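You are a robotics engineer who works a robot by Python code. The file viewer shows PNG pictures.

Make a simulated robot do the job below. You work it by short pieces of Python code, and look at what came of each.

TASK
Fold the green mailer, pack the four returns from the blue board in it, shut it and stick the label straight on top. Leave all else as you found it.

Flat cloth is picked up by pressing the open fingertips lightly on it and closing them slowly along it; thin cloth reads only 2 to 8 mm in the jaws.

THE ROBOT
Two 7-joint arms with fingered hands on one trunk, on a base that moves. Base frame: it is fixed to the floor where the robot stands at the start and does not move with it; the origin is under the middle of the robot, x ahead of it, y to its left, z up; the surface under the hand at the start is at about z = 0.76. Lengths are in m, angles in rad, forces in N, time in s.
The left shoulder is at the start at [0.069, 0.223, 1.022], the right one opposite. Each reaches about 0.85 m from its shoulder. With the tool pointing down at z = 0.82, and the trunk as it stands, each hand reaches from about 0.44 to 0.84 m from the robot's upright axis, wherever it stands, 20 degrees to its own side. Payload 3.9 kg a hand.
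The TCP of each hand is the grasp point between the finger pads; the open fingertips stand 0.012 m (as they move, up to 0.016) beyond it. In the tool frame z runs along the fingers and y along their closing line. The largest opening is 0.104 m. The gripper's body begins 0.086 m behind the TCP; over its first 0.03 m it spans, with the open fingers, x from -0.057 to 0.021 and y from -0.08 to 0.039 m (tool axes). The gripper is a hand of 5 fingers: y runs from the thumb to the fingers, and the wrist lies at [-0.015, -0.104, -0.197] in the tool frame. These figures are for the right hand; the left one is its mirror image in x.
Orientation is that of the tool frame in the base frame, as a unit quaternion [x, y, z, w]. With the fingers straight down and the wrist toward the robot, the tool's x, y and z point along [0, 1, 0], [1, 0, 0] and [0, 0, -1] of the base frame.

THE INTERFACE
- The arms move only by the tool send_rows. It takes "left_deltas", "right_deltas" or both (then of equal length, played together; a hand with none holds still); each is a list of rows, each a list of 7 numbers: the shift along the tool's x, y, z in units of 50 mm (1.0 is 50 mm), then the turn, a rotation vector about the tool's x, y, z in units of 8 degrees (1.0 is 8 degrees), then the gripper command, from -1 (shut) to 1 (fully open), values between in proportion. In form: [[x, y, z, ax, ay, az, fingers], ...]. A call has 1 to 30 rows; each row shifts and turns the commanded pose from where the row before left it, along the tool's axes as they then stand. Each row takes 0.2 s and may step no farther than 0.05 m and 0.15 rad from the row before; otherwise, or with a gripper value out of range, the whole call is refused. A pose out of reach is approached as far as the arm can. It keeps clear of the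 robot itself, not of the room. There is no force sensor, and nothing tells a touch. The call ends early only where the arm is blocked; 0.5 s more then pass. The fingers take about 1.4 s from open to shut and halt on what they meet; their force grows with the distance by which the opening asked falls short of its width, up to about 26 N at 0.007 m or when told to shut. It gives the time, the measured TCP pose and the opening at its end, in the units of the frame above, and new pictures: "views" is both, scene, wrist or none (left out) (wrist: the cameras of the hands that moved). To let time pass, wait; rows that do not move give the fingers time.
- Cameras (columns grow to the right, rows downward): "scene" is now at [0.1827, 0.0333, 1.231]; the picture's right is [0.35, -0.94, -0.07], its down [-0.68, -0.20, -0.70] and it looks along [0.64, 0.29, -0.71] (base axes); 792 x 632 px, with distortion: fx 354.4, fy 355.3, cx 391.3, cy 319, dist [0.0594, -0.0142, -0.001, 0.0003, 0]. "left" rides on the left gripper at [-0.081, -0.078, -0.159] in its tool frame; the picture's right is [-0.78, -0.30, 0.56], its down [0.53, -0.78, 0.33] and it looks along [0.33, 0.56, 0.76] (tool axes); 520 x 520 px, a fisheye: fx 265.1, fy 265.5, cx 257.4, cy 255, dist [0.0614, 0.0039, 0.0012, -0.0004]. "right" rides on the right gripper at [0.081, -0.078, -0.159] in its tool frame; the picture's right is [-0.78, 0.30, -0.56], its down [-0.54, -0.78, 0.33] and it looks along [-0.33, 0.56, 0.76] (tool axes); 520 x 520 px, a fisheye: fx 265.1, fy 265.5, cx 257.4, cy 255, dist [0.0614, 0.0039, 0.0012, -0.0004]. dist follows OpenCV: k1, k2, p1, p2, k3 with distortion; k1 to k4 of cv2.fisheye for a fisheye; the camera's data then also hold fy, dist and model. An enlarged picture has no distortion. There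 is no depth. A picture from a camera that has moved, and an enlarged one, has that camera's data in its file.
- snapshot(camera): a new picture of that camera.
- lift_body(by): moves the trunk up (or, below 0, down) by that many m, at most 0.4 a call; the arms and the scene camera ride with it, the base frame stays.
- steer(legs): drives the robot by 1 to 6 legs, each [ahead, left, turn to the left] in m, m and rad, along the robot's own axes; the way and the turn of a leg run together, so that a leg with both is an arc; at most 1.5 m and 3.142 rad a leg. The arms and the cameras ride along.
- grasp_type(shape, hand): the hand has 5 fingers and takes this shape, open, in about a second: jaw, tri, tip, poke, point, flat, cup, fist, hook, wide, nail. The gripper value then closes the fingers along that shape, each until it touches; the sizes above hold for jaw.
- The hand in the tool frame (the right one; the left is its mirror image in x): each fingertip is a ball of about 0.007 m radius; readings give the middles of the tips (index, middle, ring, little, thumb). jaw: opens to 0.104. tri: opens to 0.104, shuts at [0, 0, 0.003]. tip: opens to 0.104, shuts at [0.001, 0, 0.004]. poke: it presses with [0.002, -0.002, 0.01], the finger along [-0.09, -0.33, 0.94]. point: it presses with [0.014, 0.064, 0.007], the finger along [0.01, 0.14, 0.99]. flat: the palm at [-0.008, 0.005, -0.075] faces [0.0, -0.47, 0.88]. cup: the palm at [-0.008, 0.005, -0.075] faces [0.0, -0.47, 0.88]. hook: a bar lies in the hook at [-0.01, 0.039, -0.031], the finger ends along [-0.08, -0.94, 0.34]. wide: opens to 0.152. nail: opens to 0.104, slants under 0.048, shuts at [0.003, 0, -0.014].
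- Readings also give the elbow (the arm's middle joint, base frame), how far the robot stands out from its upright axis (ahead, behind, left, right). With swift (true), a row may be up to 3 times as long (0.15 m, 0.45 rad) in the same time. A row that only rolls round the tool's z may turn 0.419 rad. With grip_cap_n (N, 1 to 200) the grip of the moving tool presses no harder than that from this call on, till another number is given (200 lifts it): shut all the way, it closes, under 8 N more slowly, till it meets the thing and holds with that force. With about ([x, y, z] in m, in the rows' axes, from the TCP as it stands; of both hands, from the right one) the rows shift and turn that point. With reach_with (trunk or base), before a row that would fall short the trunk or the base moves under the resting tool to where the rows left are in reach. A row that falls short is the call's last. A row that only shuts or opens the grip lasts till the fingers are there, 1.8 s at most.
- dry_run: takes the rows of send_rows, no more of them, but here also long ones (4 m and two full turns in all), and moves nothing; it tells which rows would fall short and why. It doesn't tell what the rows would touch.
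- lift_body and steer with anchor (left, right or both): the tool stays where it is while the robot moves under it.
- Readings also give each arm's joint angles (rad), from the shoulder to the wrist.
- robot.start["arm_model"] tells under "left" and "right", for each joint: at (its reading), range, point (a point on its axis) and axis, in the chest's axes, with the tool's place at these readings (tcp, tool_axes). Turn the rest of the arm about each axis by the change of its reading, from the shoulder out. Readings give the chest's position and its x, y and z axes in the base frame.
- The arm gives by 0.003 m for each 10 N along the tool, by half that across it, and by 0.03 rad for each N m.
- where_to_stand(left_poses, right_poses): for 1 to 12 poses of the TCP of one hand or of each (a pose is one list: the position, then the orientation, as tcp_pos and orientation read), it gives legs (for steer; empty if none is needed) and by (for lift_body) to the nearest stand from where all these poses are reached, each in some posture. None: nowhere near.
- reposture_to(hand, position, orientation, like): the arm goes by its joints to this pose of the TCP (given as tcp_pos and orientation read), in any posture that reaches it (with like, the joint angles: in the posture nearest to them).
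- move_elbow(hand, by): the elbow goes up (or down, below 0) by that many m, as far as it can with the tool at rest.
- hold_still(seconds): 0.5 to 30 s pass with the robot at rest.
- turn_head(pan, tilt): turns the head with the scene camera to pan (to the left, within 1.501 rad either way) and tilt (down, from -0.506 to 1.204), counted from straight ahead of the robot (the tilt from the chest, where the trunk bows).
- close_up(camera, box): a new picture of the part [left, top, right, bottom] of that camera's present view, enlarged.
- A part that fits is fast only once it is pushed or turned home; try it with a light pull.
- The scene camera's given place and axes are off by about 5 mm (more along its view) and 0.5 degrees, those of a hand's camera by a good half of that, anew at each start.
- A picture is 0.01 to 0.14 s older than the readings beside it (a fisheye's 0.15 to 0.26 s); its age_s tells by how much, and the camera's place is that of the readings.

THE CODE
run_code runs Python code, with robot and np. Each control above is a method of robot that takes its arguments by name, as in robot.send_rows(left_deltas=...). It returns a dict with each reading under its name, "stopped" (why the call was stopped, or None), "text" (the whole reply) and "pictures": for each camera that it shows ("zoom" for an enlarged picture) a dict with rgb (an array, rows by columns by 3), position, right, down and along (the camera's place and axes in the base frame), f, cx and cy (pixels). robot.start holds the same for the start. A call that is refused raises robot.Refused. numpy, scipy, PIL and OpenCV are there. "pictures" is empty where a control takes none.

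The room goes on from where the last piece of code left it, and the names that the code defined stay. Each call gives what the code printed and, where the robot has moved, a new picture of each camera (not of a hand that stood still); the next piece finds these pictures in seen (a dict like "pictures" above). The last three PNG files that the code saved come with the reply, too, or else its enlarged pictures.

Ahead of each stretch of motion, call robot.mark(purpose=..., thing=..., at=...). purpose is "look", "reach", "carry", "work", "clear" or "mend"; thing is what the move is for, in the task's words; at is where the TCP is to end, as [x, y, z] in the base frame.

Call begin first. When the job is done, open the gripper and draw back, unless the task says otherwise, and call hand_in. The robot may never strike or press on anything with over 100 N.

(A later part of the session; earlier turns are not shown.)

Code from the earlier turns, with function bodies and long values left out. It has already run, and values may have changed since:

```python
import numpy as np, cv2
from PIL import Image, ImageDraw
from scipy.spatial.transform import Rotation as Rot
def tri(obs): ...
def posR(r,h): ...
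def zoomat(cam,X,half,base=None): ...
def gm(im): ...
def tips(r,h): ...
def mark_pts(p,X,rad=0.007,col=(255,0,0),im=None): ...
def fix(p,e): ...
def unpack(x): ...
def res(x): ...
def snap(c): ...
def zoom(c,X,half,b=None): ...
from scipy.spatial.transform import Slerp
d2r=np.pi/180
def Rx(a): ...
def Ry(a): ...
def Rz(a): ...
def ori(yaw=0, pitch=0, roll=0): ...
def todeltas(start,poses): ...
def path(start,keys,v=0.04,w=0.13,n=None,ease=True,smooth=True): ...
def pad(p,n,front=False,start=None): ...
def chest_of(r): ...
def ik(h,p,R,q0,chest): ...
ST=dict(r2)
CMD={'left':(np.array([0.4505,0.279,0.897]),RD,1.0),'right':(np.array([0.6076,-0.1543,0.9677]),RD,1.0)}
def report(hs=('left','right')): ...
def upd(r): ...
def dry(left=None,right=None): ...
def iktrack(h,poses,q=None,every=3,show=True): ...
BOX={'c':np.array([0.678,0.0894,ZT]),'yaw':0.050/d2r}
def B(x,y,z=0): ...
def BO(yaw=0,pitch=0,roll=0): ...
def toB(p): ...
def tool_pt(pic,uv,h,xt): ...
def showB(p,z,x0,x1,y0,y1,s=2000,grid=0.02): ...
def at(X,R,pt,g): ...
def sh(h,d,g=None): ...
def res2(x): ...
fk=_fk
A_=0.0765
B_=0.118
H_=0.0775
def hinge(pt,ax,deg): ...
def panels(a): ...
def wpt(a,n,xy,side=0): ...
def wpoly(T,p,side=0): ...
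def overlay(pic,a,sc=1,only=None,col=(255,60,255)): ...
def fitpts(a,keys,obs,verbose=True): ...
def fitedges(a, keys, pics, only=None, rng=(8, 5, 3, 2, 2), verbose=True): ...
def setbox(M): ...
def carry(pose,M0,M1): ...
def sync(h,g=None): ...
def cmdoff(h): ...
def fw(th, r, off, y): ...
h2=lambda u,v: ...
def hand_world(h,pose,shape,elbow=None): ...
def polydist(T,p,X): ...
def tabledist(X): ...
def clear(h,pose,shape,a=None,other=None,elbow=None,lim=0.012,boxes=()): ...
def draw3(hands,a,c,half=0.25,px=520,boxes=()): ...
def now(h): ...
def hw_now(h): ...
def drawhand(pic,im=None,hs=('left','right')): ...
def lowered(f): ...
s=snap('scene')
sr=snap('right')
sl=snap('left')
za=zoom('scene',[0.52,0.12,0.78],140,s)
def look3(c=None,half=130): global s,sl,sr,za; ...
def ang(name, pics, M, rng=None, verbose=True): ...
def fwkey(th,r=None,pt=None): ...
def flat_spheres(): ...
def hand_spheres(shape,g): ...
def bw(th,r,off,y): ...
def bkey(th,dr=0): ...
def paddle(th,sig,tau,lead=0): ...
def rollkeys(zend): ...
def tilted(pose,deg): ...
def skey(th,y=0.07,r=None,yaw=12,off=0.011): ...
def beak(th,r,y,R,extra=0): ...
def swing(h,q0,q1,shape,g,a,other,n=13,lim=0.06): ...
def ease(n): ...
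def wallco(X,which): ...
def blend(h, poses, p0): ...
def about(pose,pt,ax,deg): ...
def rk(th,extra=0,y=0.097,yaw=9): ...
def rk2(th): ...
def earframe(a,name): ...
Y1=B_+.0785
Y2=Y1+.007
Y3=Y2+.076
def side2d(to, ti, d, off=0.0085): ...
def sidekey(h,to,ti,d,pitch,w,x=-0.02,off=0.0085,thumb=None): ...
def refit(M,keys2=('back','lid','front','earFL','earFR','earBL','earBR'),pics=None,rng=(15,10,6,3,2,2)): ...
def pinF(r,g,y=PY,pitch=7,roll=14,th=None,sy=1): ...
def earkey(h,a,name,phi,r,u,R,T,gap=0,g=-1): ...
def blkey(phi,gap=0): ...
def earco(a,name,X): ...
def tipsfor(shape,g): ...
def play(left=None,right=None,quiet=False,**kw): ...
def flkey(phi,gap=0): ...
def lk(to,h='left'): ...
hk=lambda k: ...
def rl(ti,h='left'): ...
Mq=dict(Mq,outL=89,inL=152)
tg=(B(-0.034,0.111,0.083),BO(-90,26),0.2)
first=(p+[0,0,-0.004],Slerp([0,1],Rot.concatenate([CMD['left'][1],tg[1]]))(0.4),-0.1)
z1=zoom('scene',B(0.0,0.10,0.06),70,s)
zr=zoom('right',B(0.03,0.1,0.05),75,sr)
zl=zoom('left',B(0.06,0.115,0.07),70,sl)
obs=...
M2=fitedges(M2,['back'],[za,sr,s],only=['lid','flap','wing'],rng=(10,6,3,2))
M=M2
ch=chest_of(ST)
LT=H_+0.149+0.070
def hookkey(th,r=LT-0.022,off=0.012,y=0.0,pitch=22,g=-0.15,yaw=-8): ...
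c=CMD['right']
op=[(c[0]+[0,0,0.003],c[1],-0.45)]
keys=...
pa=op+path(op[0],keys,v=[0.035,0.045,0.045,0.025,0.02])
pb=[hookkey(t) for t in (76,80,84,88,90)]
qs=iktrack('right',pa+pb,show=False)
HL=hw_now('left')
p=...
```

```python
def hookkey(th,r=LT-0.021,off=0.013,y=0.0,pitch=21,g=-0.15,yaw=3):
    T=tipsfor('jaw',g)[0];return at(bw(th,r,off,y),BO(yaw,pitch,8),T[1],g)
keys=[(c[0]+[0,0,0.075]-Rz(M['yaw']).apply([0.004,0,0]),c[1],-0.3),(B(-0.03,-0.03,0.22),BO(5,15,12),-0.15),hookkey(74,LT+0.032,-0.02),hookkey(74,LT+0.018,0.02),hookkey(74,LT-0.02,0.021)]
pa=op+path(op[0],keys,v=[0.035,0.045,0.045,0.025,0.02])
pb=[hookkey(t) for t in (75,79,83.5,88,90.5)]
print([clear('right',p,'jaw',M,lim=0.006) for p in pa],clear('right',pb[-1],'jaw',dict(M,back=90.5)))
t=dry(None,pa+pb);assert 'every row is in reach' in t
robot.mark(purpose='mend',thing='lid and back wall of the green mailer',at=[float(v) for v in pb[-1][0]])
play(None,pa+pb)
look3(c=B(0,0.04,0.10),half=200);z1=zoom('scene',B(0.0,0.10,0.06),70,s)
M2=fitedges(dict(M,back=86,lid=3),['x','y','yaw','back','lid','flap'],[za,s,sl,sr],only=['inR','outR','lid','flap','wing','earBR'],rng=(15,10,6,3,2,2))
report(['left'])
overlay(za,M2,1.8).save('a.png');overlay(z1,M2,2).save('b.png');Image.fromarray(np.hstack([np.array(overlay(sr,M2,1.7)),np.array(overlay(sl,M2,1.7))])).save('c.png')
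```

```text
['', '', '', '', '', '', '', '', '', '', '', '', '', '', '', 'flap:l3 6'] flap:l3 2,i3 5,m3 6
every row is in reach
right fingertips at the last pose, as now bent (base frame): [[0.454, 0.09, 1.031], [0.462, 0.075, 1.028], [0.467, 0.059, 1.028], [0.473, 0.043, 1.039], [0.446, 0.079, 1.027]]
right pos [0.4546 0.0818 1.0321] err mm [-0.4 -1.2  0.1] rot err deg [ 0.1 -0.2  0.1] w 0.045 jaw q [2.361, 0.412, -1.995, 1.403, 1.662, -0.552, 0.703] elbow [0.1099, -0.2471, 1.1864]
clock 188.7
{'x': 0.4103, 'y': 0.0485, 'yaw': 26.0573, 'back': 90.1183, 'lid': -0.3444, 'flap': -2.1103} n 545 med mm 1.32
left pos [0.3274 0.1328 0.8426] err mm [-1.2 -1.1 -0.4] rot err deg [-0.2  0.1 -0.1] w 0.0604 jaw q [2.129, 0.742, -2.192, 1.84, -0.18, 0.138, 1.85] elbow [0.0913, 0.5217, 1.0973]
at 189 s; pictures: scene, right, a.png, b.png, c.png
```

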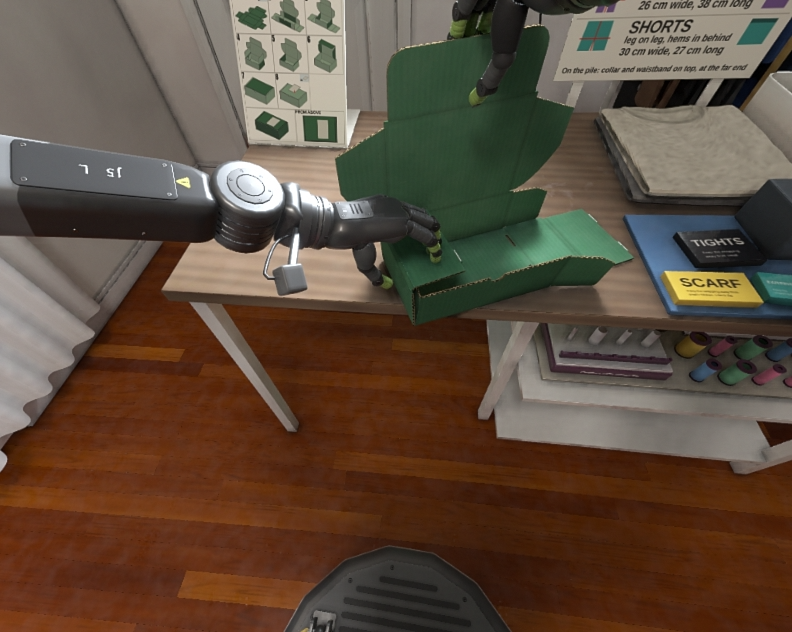

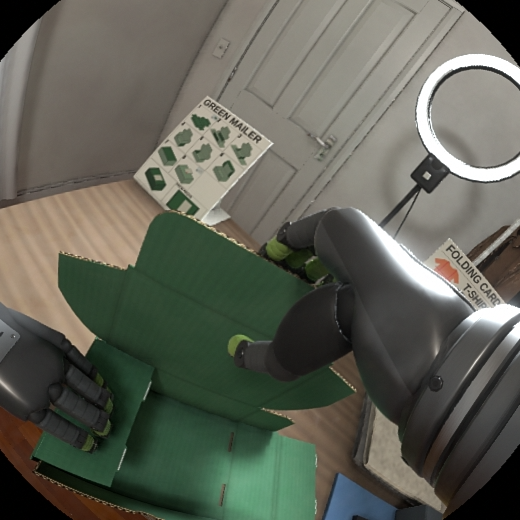

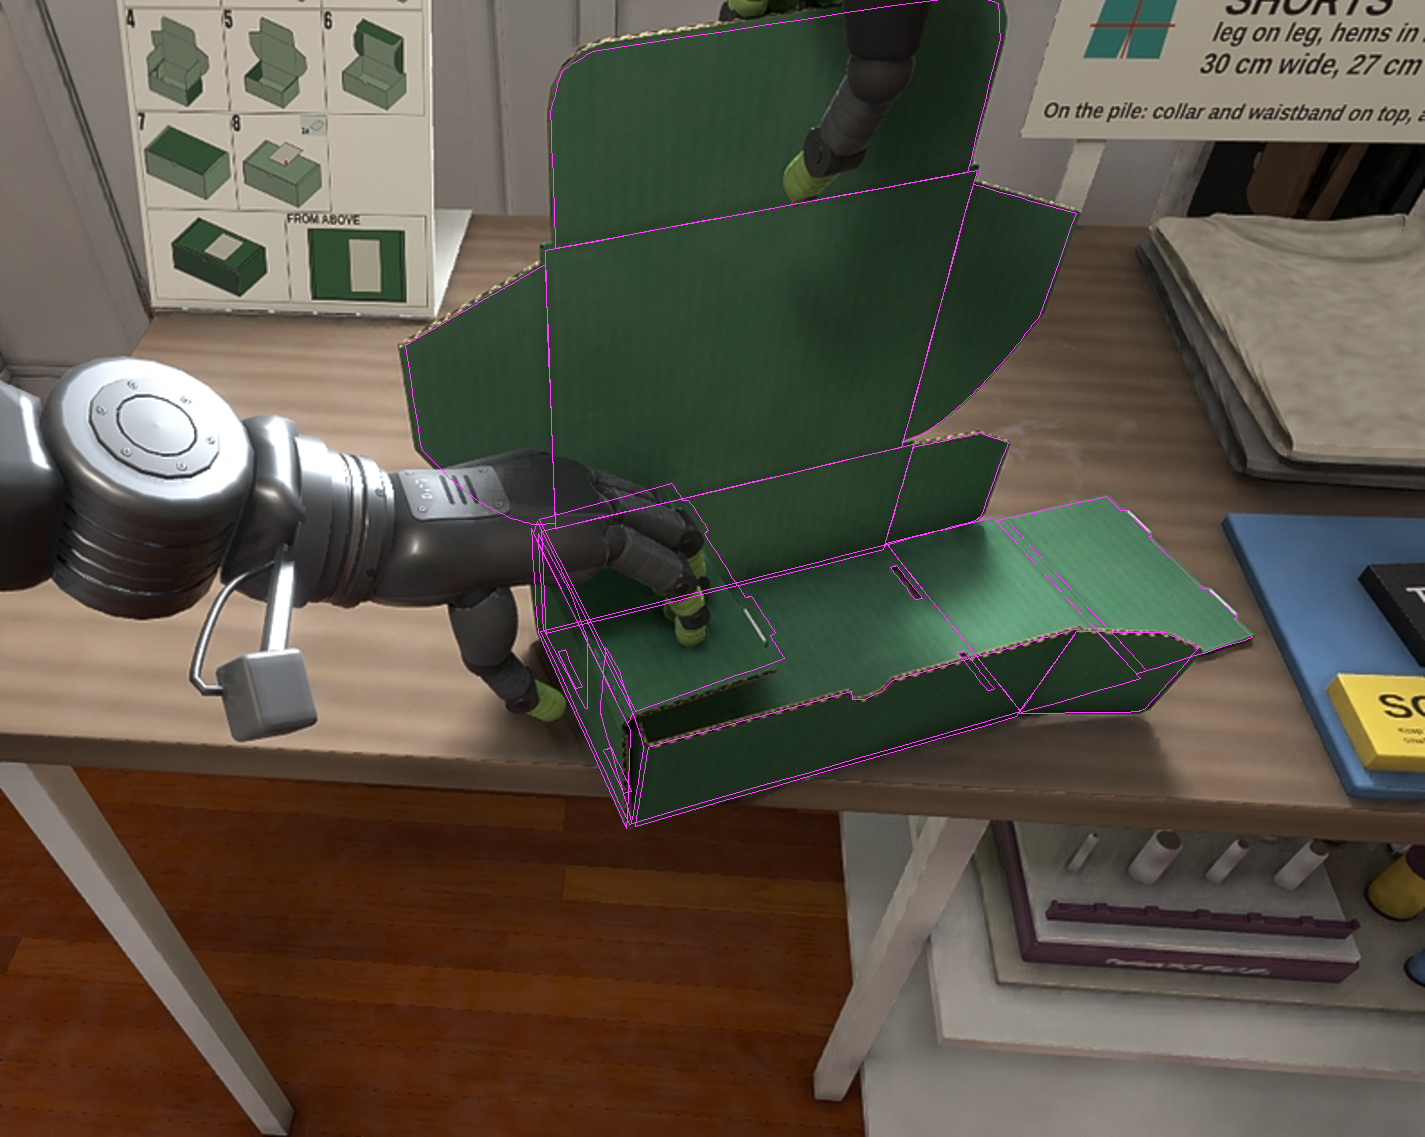

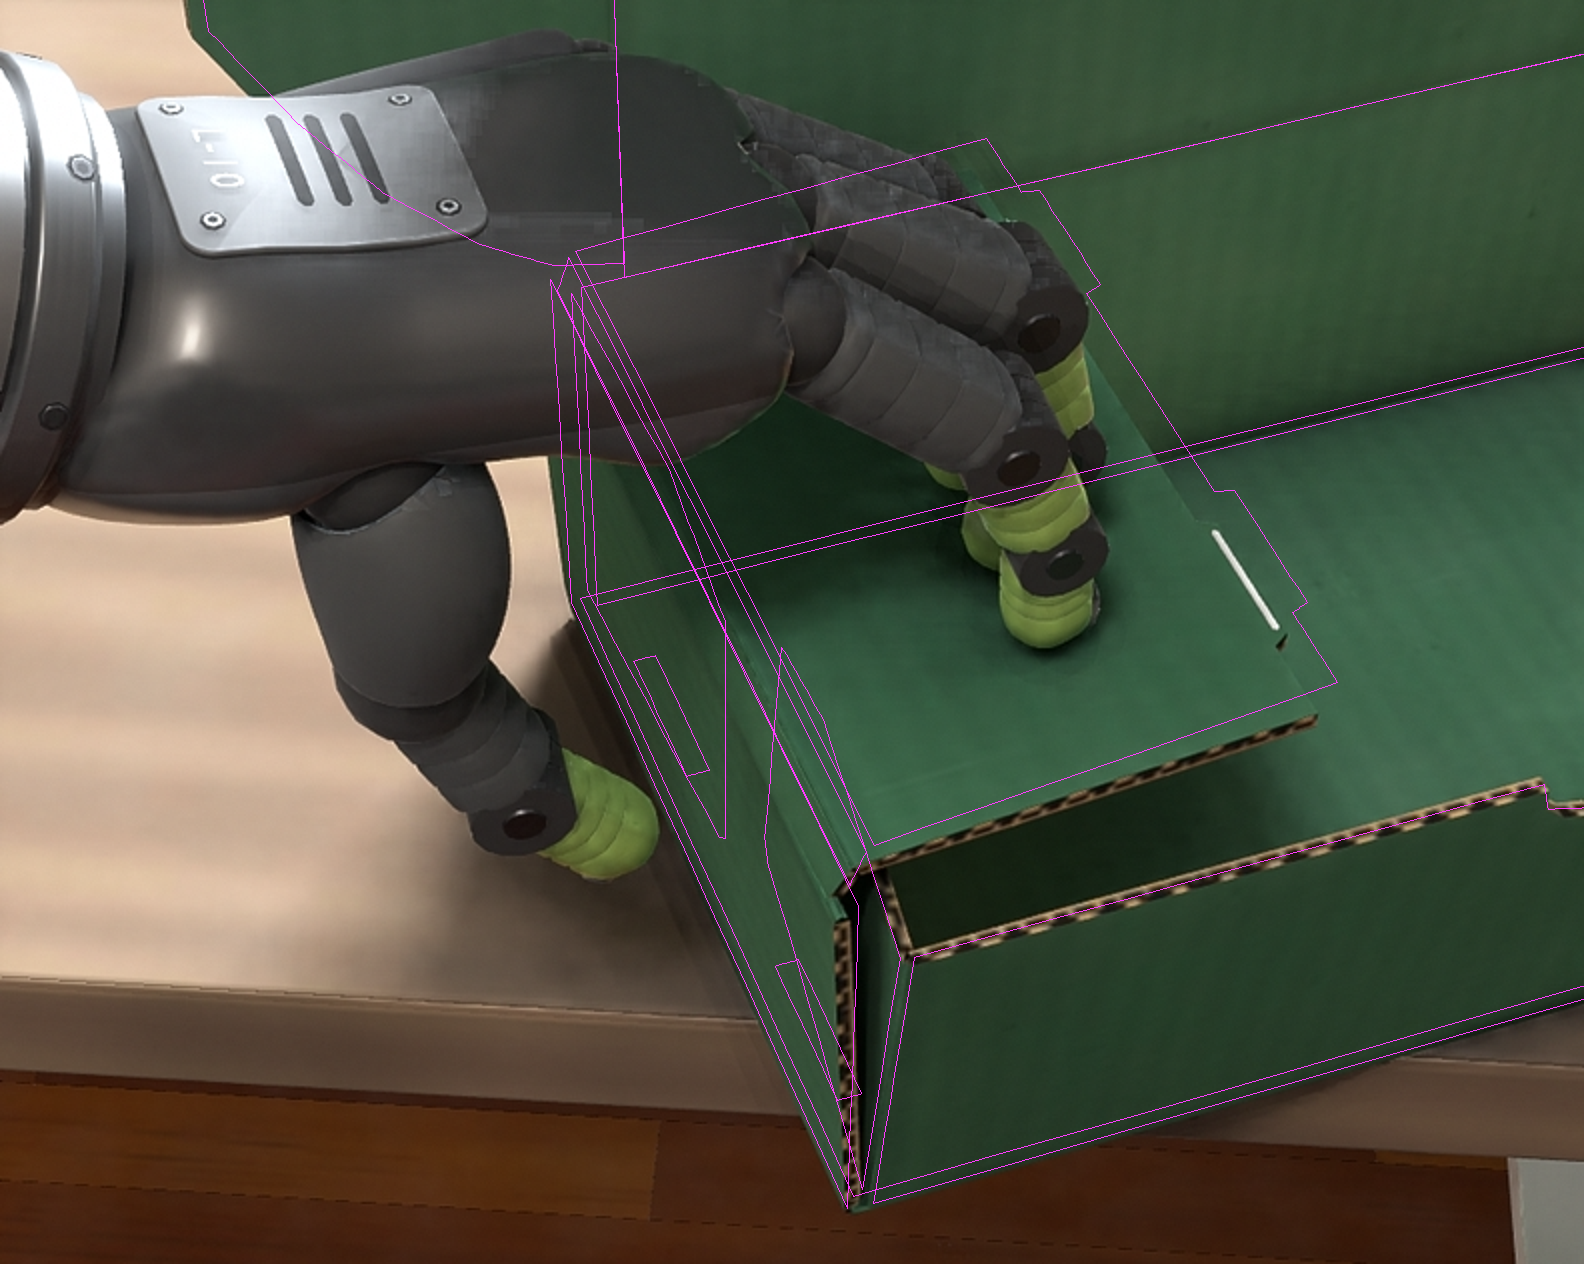

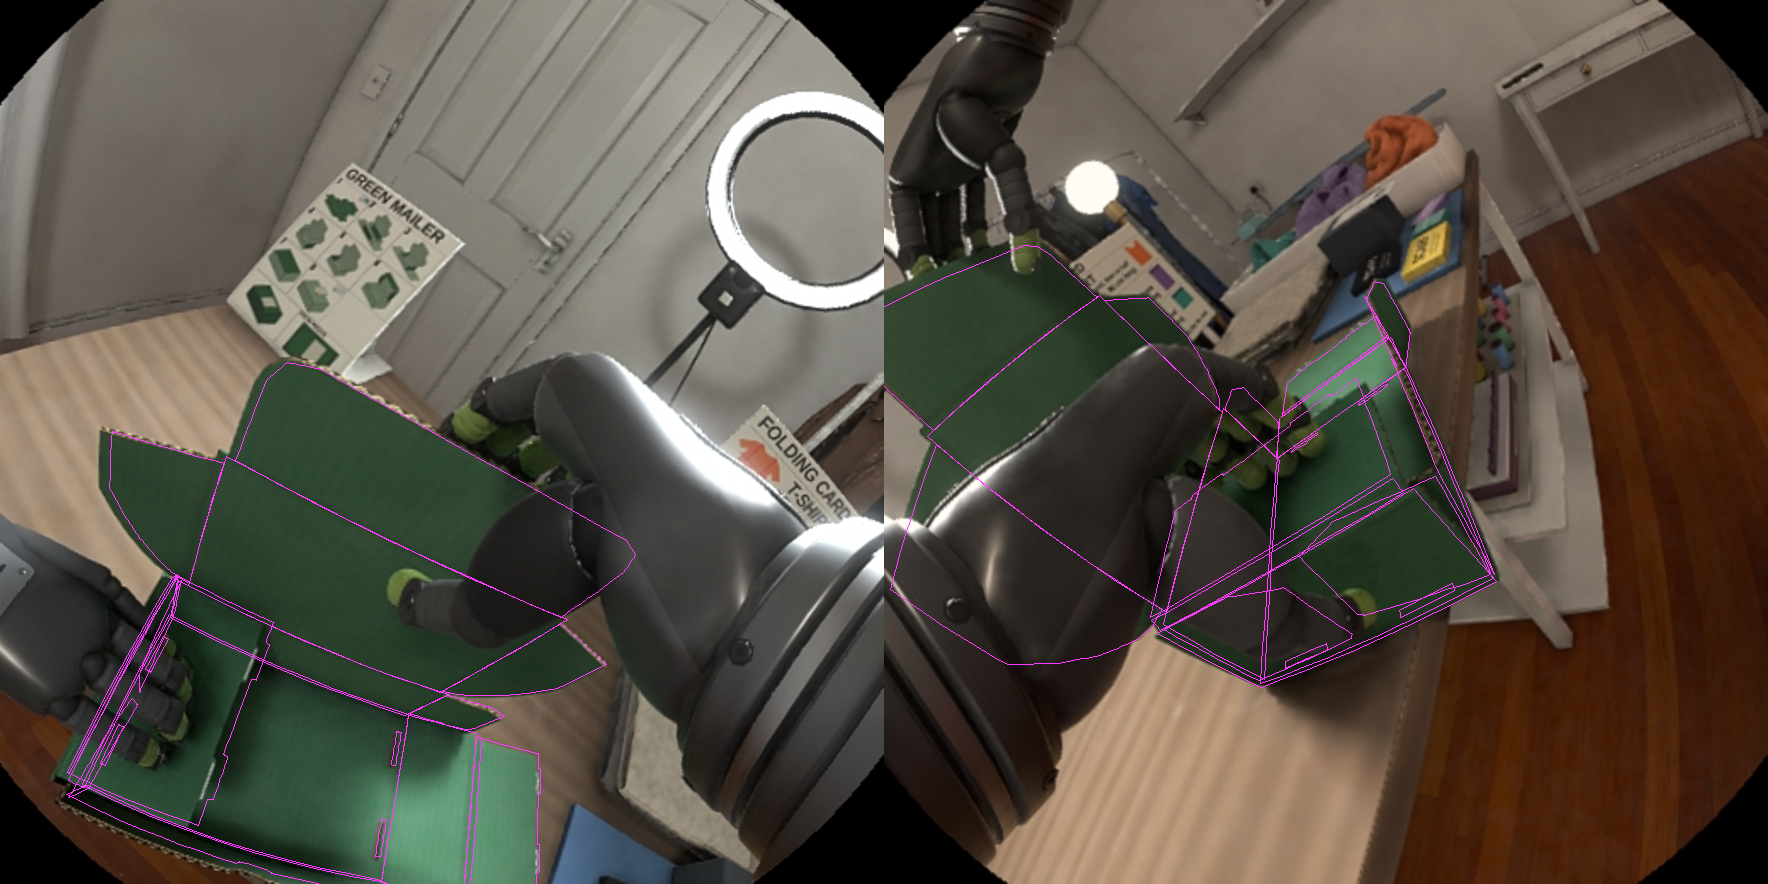

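```python
M=dict(M2,x=0.4090,y=0.0487,yaw=25.9,outL=88,front=84);M.pop('spL',None);setbox(M)
print(toB(tips(ST,'left')).round(4))
def rl(ti,h='left',to=88.5,ty=0.1295):
    I=lambda xs,ys:np.interp(ti,xs,ys)
    return sidekey(h,to,ti,I([85,180],[0.040,0.035]),0,0,x=-0.034,off=0.007,thumb=(I([88,125],[0.143,ty]),I([88,135,180],[0.062,0.048,0.045])))
pb=[rl(t) for t in (94,101,108,113)]
for p in [CMD['left']]+pb: print(toB(p[0]).round(4),round(p[2],2),(p[1]*BO(-90,0).inv()).magnitude()/d2r)
robot.mark(purpose='work',thing='left inner wall of the green mailer',at=[float(v) for v in pb[-1][0]])
play(pb,[sh('right',Rz(M['yaw']).apply([0.003,0,0])),sh('right',Rz(M['yaw']).apply([0.006,0,0]))])
look3(c=B(0,0.04,0.10),half=200);z1=zoom('scene',B(0.0,0.10,0.06),70,s)
print(toB(tips(ST,'left')).round(4))
overlay(z1,dict(M,inL=113),2,only=['inL','outL','front','spL']).save('b.png')
```

```text
[[-0.0431  0.0754  0.0952]
 [-0.0248  0.0746  0.0964]
 [-0.0105  0.0766  0.1001]
 [ 0.0073  0.0787  0.1108]
 [-0.0361  0.145   0.0629]]
[-0.0351  0.1117  0.083 ] 0.2 26.004593414556176
[-0.034   0.1097  0.0788] 0.12 24.548038526933066
[-0.034   0.1082  0.0752] 0.05 23.020119102210185
[-0.034   0.107   0.0717] -0.02 21.583657511767985
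[-0.034   0.1063  0.0692] -0.08 20.633726470190737
left pos [0.3318 0.1294 0.8292] err mm [-0.2 -0.1 -0. ] rot err deg [-0.3 -0.3 -0.2] w 0.0498 jaw q [2.199, 0.642, -2.293, 1.806, -0.159, 0.131, 1.904] elbow [0.1023, 0.498, 1.1197]
right pos [0.4609 0.0863 1.0315] err mm [ 0.6  0.7 -0.5] rot err deg [ 0.1 -0.2  0.1] w 0.045 jaw q [2.347, 0.396, -1.984, 1.375, 1.676, -0.559, 0.681] elbow [0.1131, -0.2429, 1.1825]
clock 190.0
[[-0.0399  0.0747  0.0774]
 [-0.0232  0.0749  0.0771]
 [-0.0075  0.0767  0.0808]
 [ 0.0088  0.0796  0.0925]
 [-0.0338  0.1372  0.0549]]
at 190 s; pictures: scene, right, left, b.png
```

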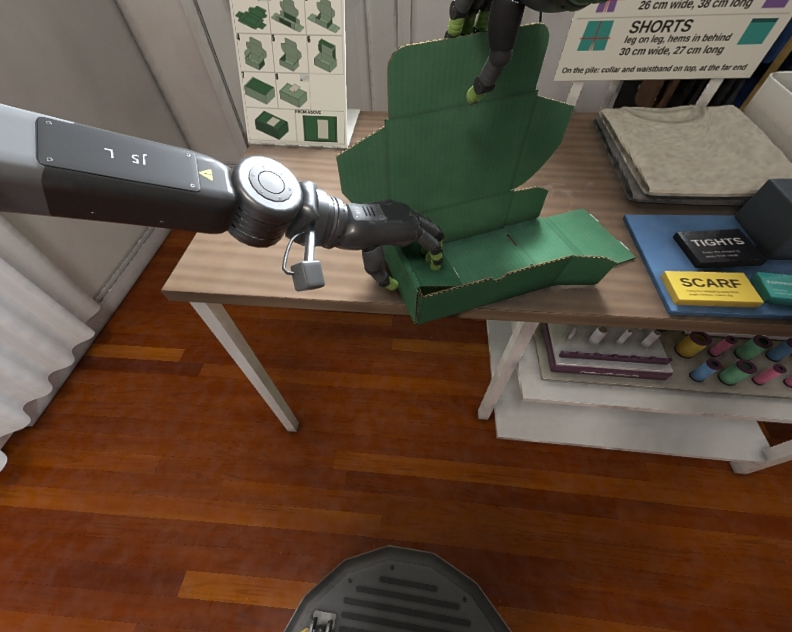

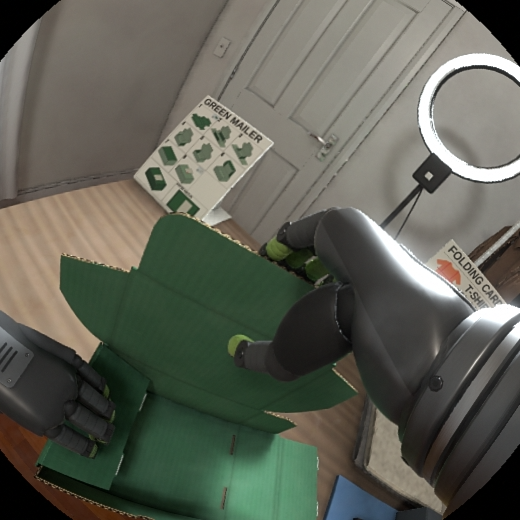

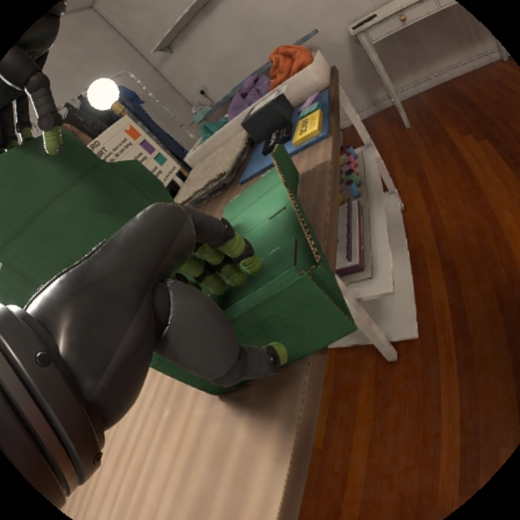

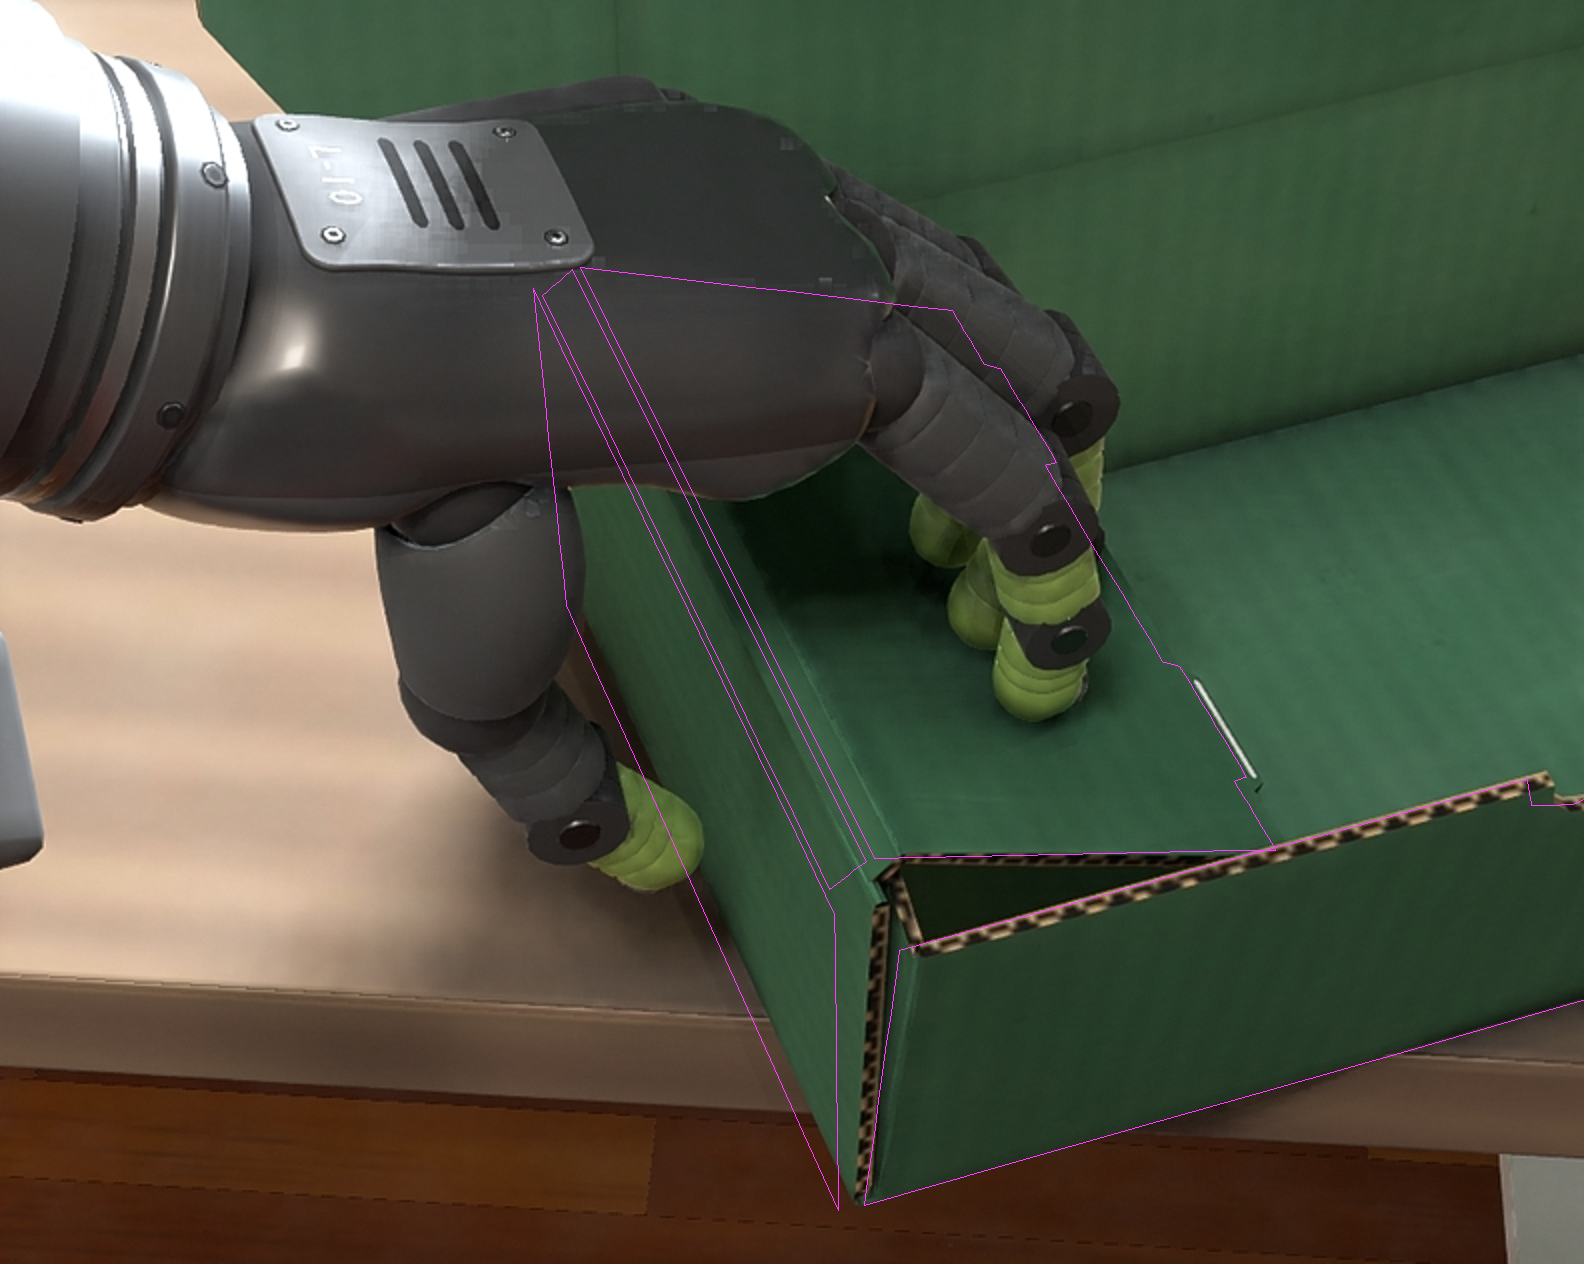

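```python
d=Rz(M['yaw']).apply([0.0005,-0.0025,0]);M['x']+=d[0];M['y']+=d[1];setbox(M)
def guarded(h,chunks,lim=0.005,**kw):
    for k,c in enumerate(chunks):
        play(**{h:c},quiet=True,**kw);e=posR(ST,h)[0]-CMD[h][0]
        print(k,'err mm (box)',(Rz(-BOX['yaw']).apply(e)*1000).round(1),'w',ST[h+'_grip_width'],'cmd w %.4f'%((CMD[h][2]+1)*0.052))
        if np.linalg.norm(e)>lim: print('GUARD');return False
    return True
robot.mark(purpose='work',thing='left inner wall of the green mailer',at=[float(v) for v in rl(162)[0]])
guarded('left',[[rl(t,ty=0.129) for t in (120,129,136)],[rl(t,ty=0.129) for t in (144,153,161)]])
look3(c=B(0,0.04,0.10),half=200);z1=zoom('scene',B(0.0,0.10,0.05),70,s);zr=zoom('right',B(0.0,0.1,0.03),70,sr)
print(toB(tips(ST,'left')).round(4))
overlay(z1,dict(M,inL=161),2,only=['inL','outL','front','spL']).save('b.png');overlay(zr,dict(M,inL=161),2,only=['slotL','floor']).save('c.png')
```

```text
0 err mm (box) [-0.7  0.8  0.9] w 0.035 cmd w 0.0348
1 err mm (box) [-0.3 -0.7  1.3] w 0.0266 cmd w 0.0212
[[-0.0399  0.0924  0.052 ]
 [-0.0233  0.0916  0.0527]
 [-0.0078  0.0917  0.0551]
 [ 0.0086  0.0941  0.0676]
 [-0.0341  0.1252  0.0504]]
at 193 s; pictures: scene, left, b.png, c.png
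```

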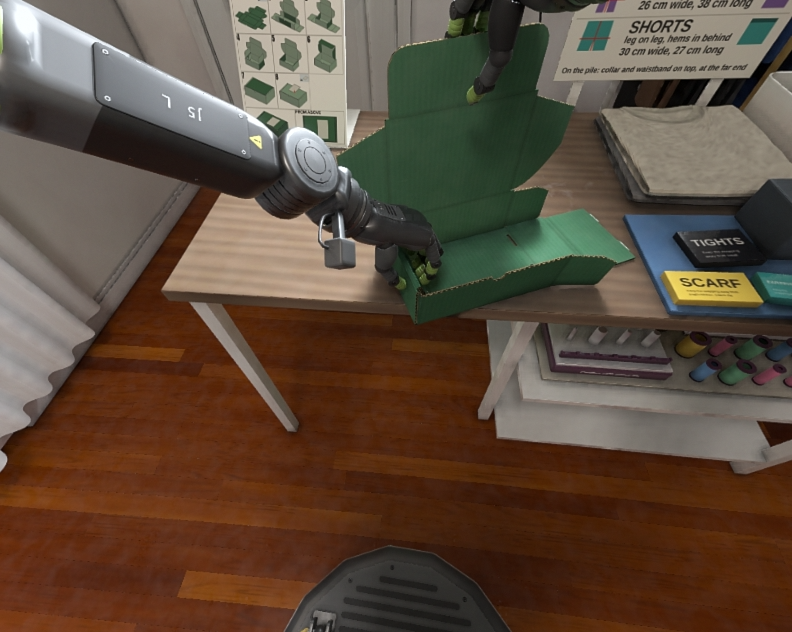

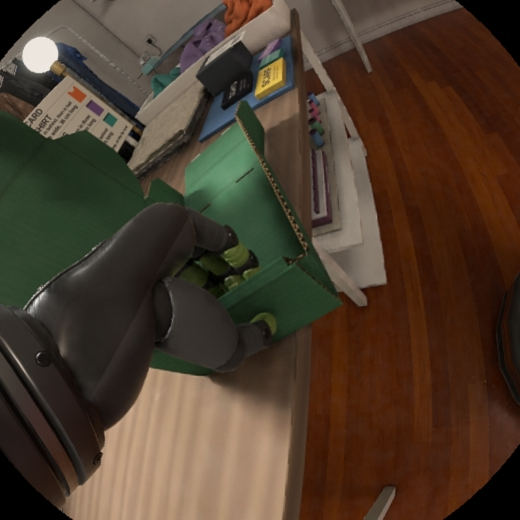

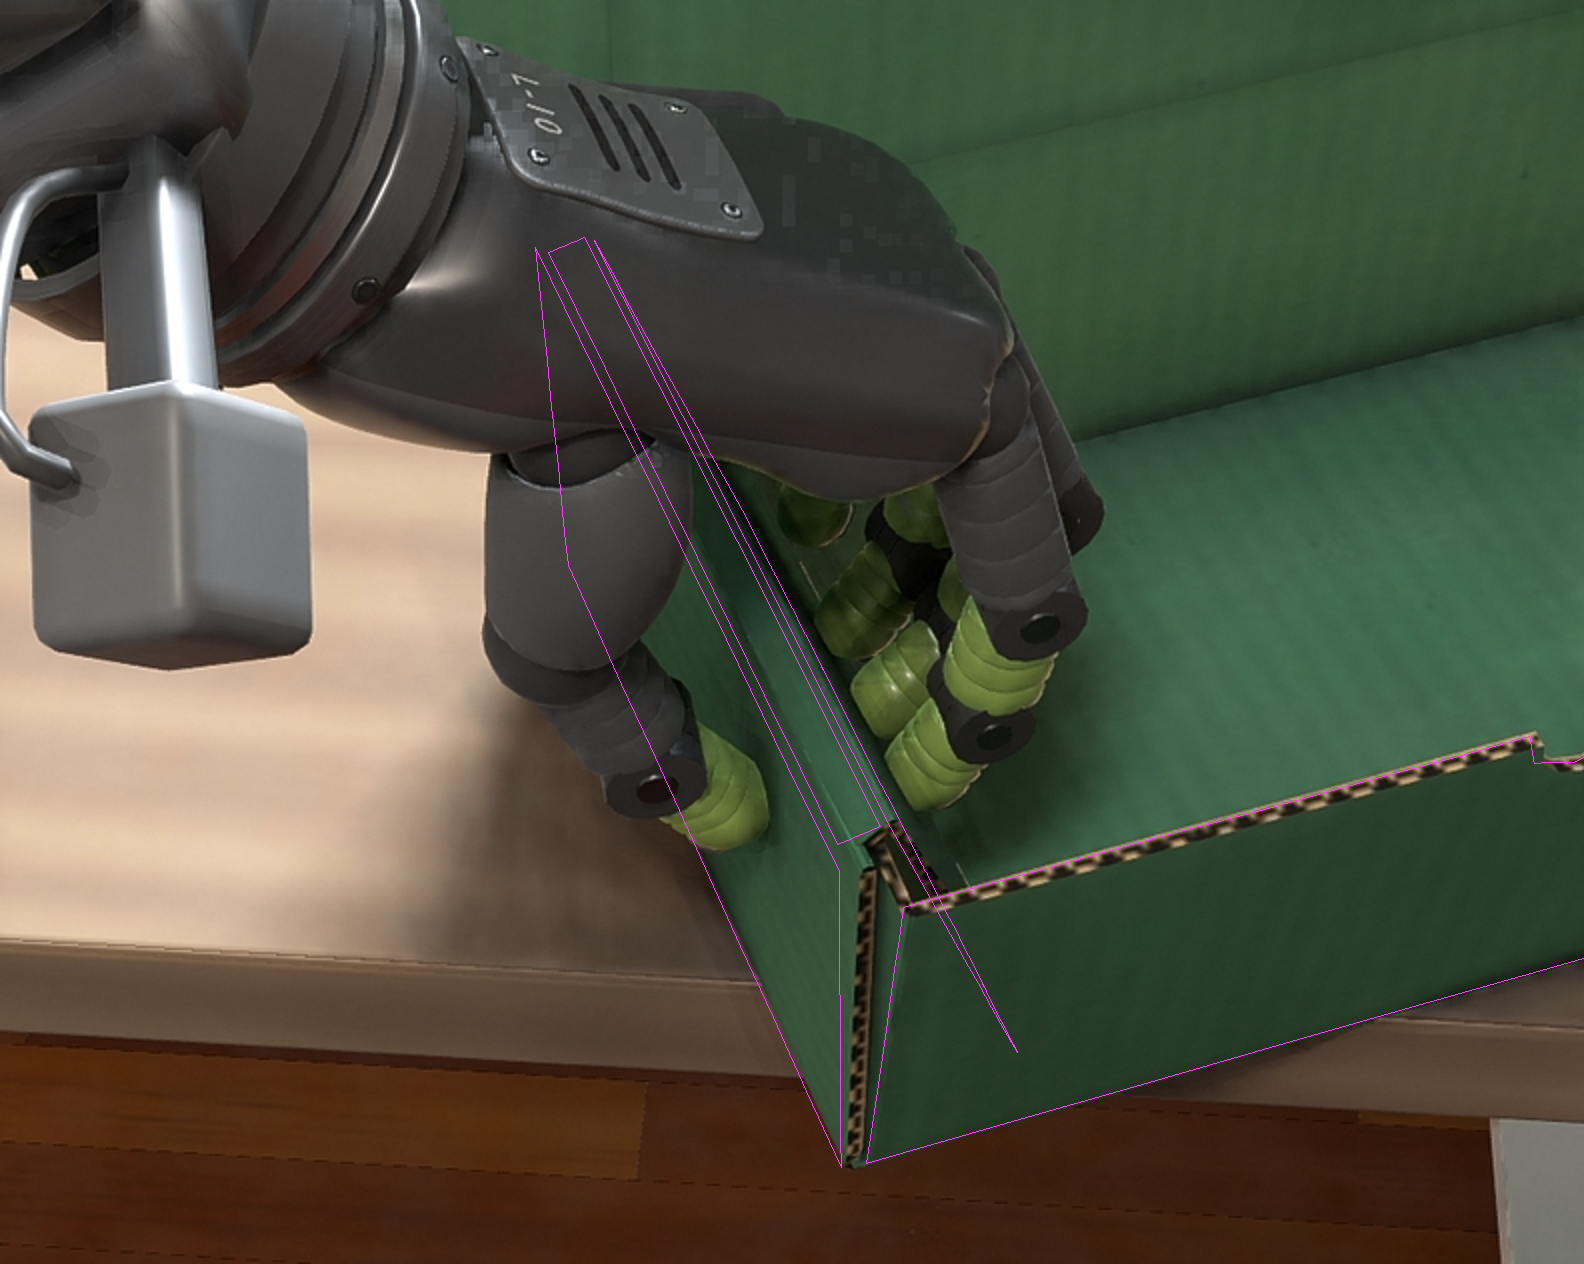

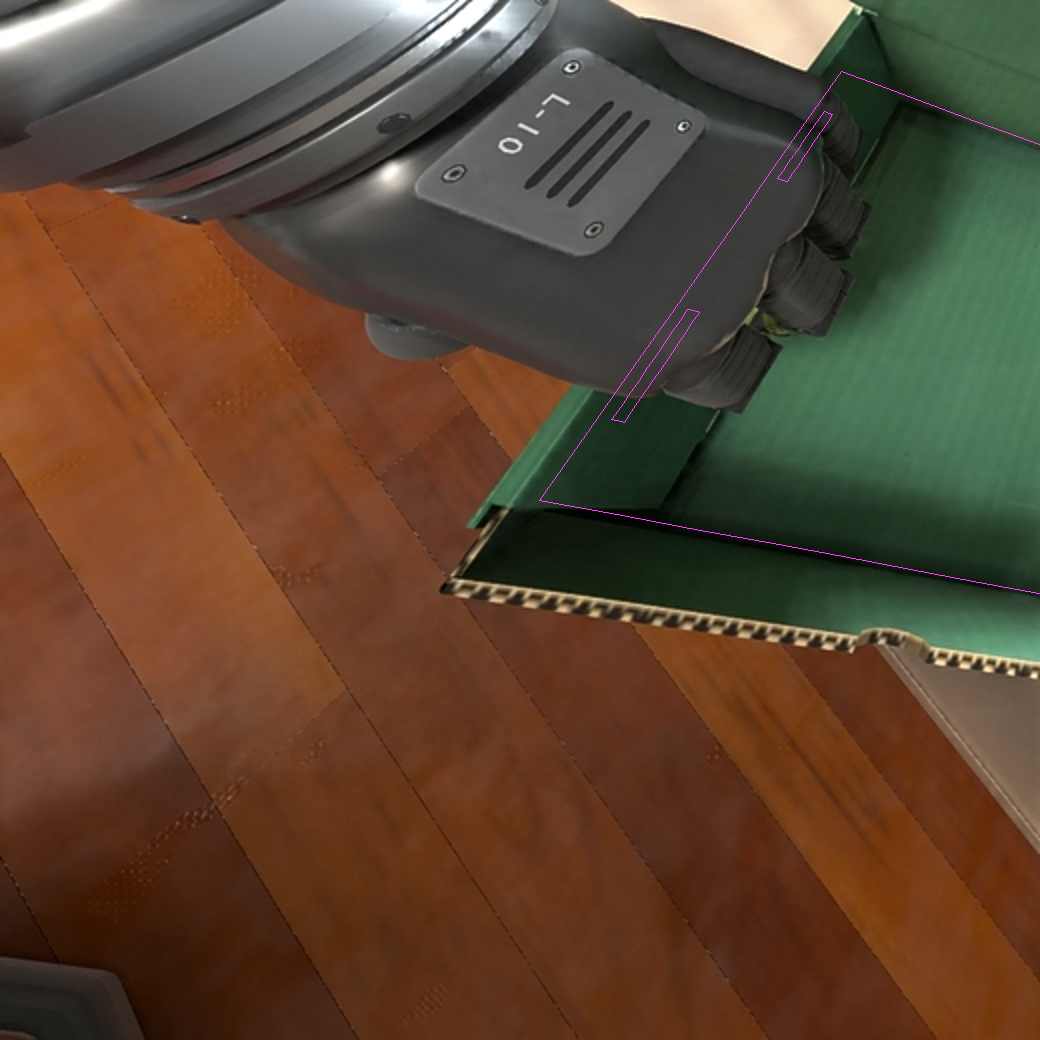

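```python
k1=rl(170,to=89.5,ty=0.127);k2=rl(180,to=90,ty=0.1255)
k1=(k1[0],k1[1],-0.8);k2=(k2[0]+[0,0,0.001],k2[1],-1.0)
print(toB(CMD['left'][0]),toB(k1[0]),toB(k2[0]))
robot.mark(purpose='work',thing='left inner wall of the green mailer',at=[float(v) for v in k2[0]])
guarded('left',[[k1,k2,k2]])
print(ST['text'][-600:])
look3(c=B(0,0.04,0.10),half=200);z1=zoom('scene',B(0.0,0.10,0.05),70,s);zr=zoom('right',B(0.0,0.1,0.03),70,sr)
print(toB(tips(ST,'left')).round(4))
overlay(z1,dict(M,inL=180,outL=90),2,only=['inL','outL','front','spL']).save('b.png');overlay(zr,M,2,only=['slotL','floor']).save('c.png')
```

```text
[-0.034   0.1119  0.0521] [-0.034   0.1129  0.0503] [-0.034   0.1148  0.05  ]
0 err mm (box) [-0.9 -2.   4.7] w 0.0194 cmd w 0.0000
GUARD
[[0.0054, 0.0287, 0.004], [-0.0113, 0.0292, 0.0043], [-0.0272, 0.0293, -0.0002], [-0.043, 0.0311, -0.0124], [0.0005, -0.0308, 0.0034]]
right_joint angles: [2.342, 0.396, -1.986, 1.372, 1.674, -0.555, 0.681]
right_elbow: [0.113, -0.2433, 1.1841]
left joints allow a turn about the tool's z of: [1.92, 0.0]
trunk travel left (down, up): [-0.15, 0.241]
robot x, y, heading: [-0.2194, 0.0947, -0.004]
stands out: [0.738, 0.431, 0.383, 0.411]
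chest position: [-0.1867, 0.0894, 1.0311]
chest axes: [[0.9784, -0.0011, -0.2066], [0.0012, 1.0, 0.0003], [0.2066, -0.0005, 0.9784]]
head pan, tilt: [0.15, 0.719]
[[-0.0406  0.0953  0.0517]
 [-0.0243  0.0936  0.052 ]
 [-0.0075  0.0956  0.0567]
 [ 0.0078  0.0978  0.0667]
 [-0.0359  0.1258  0.0528]]
at 194 s; pictures: scene, left, b.png, c.png
```

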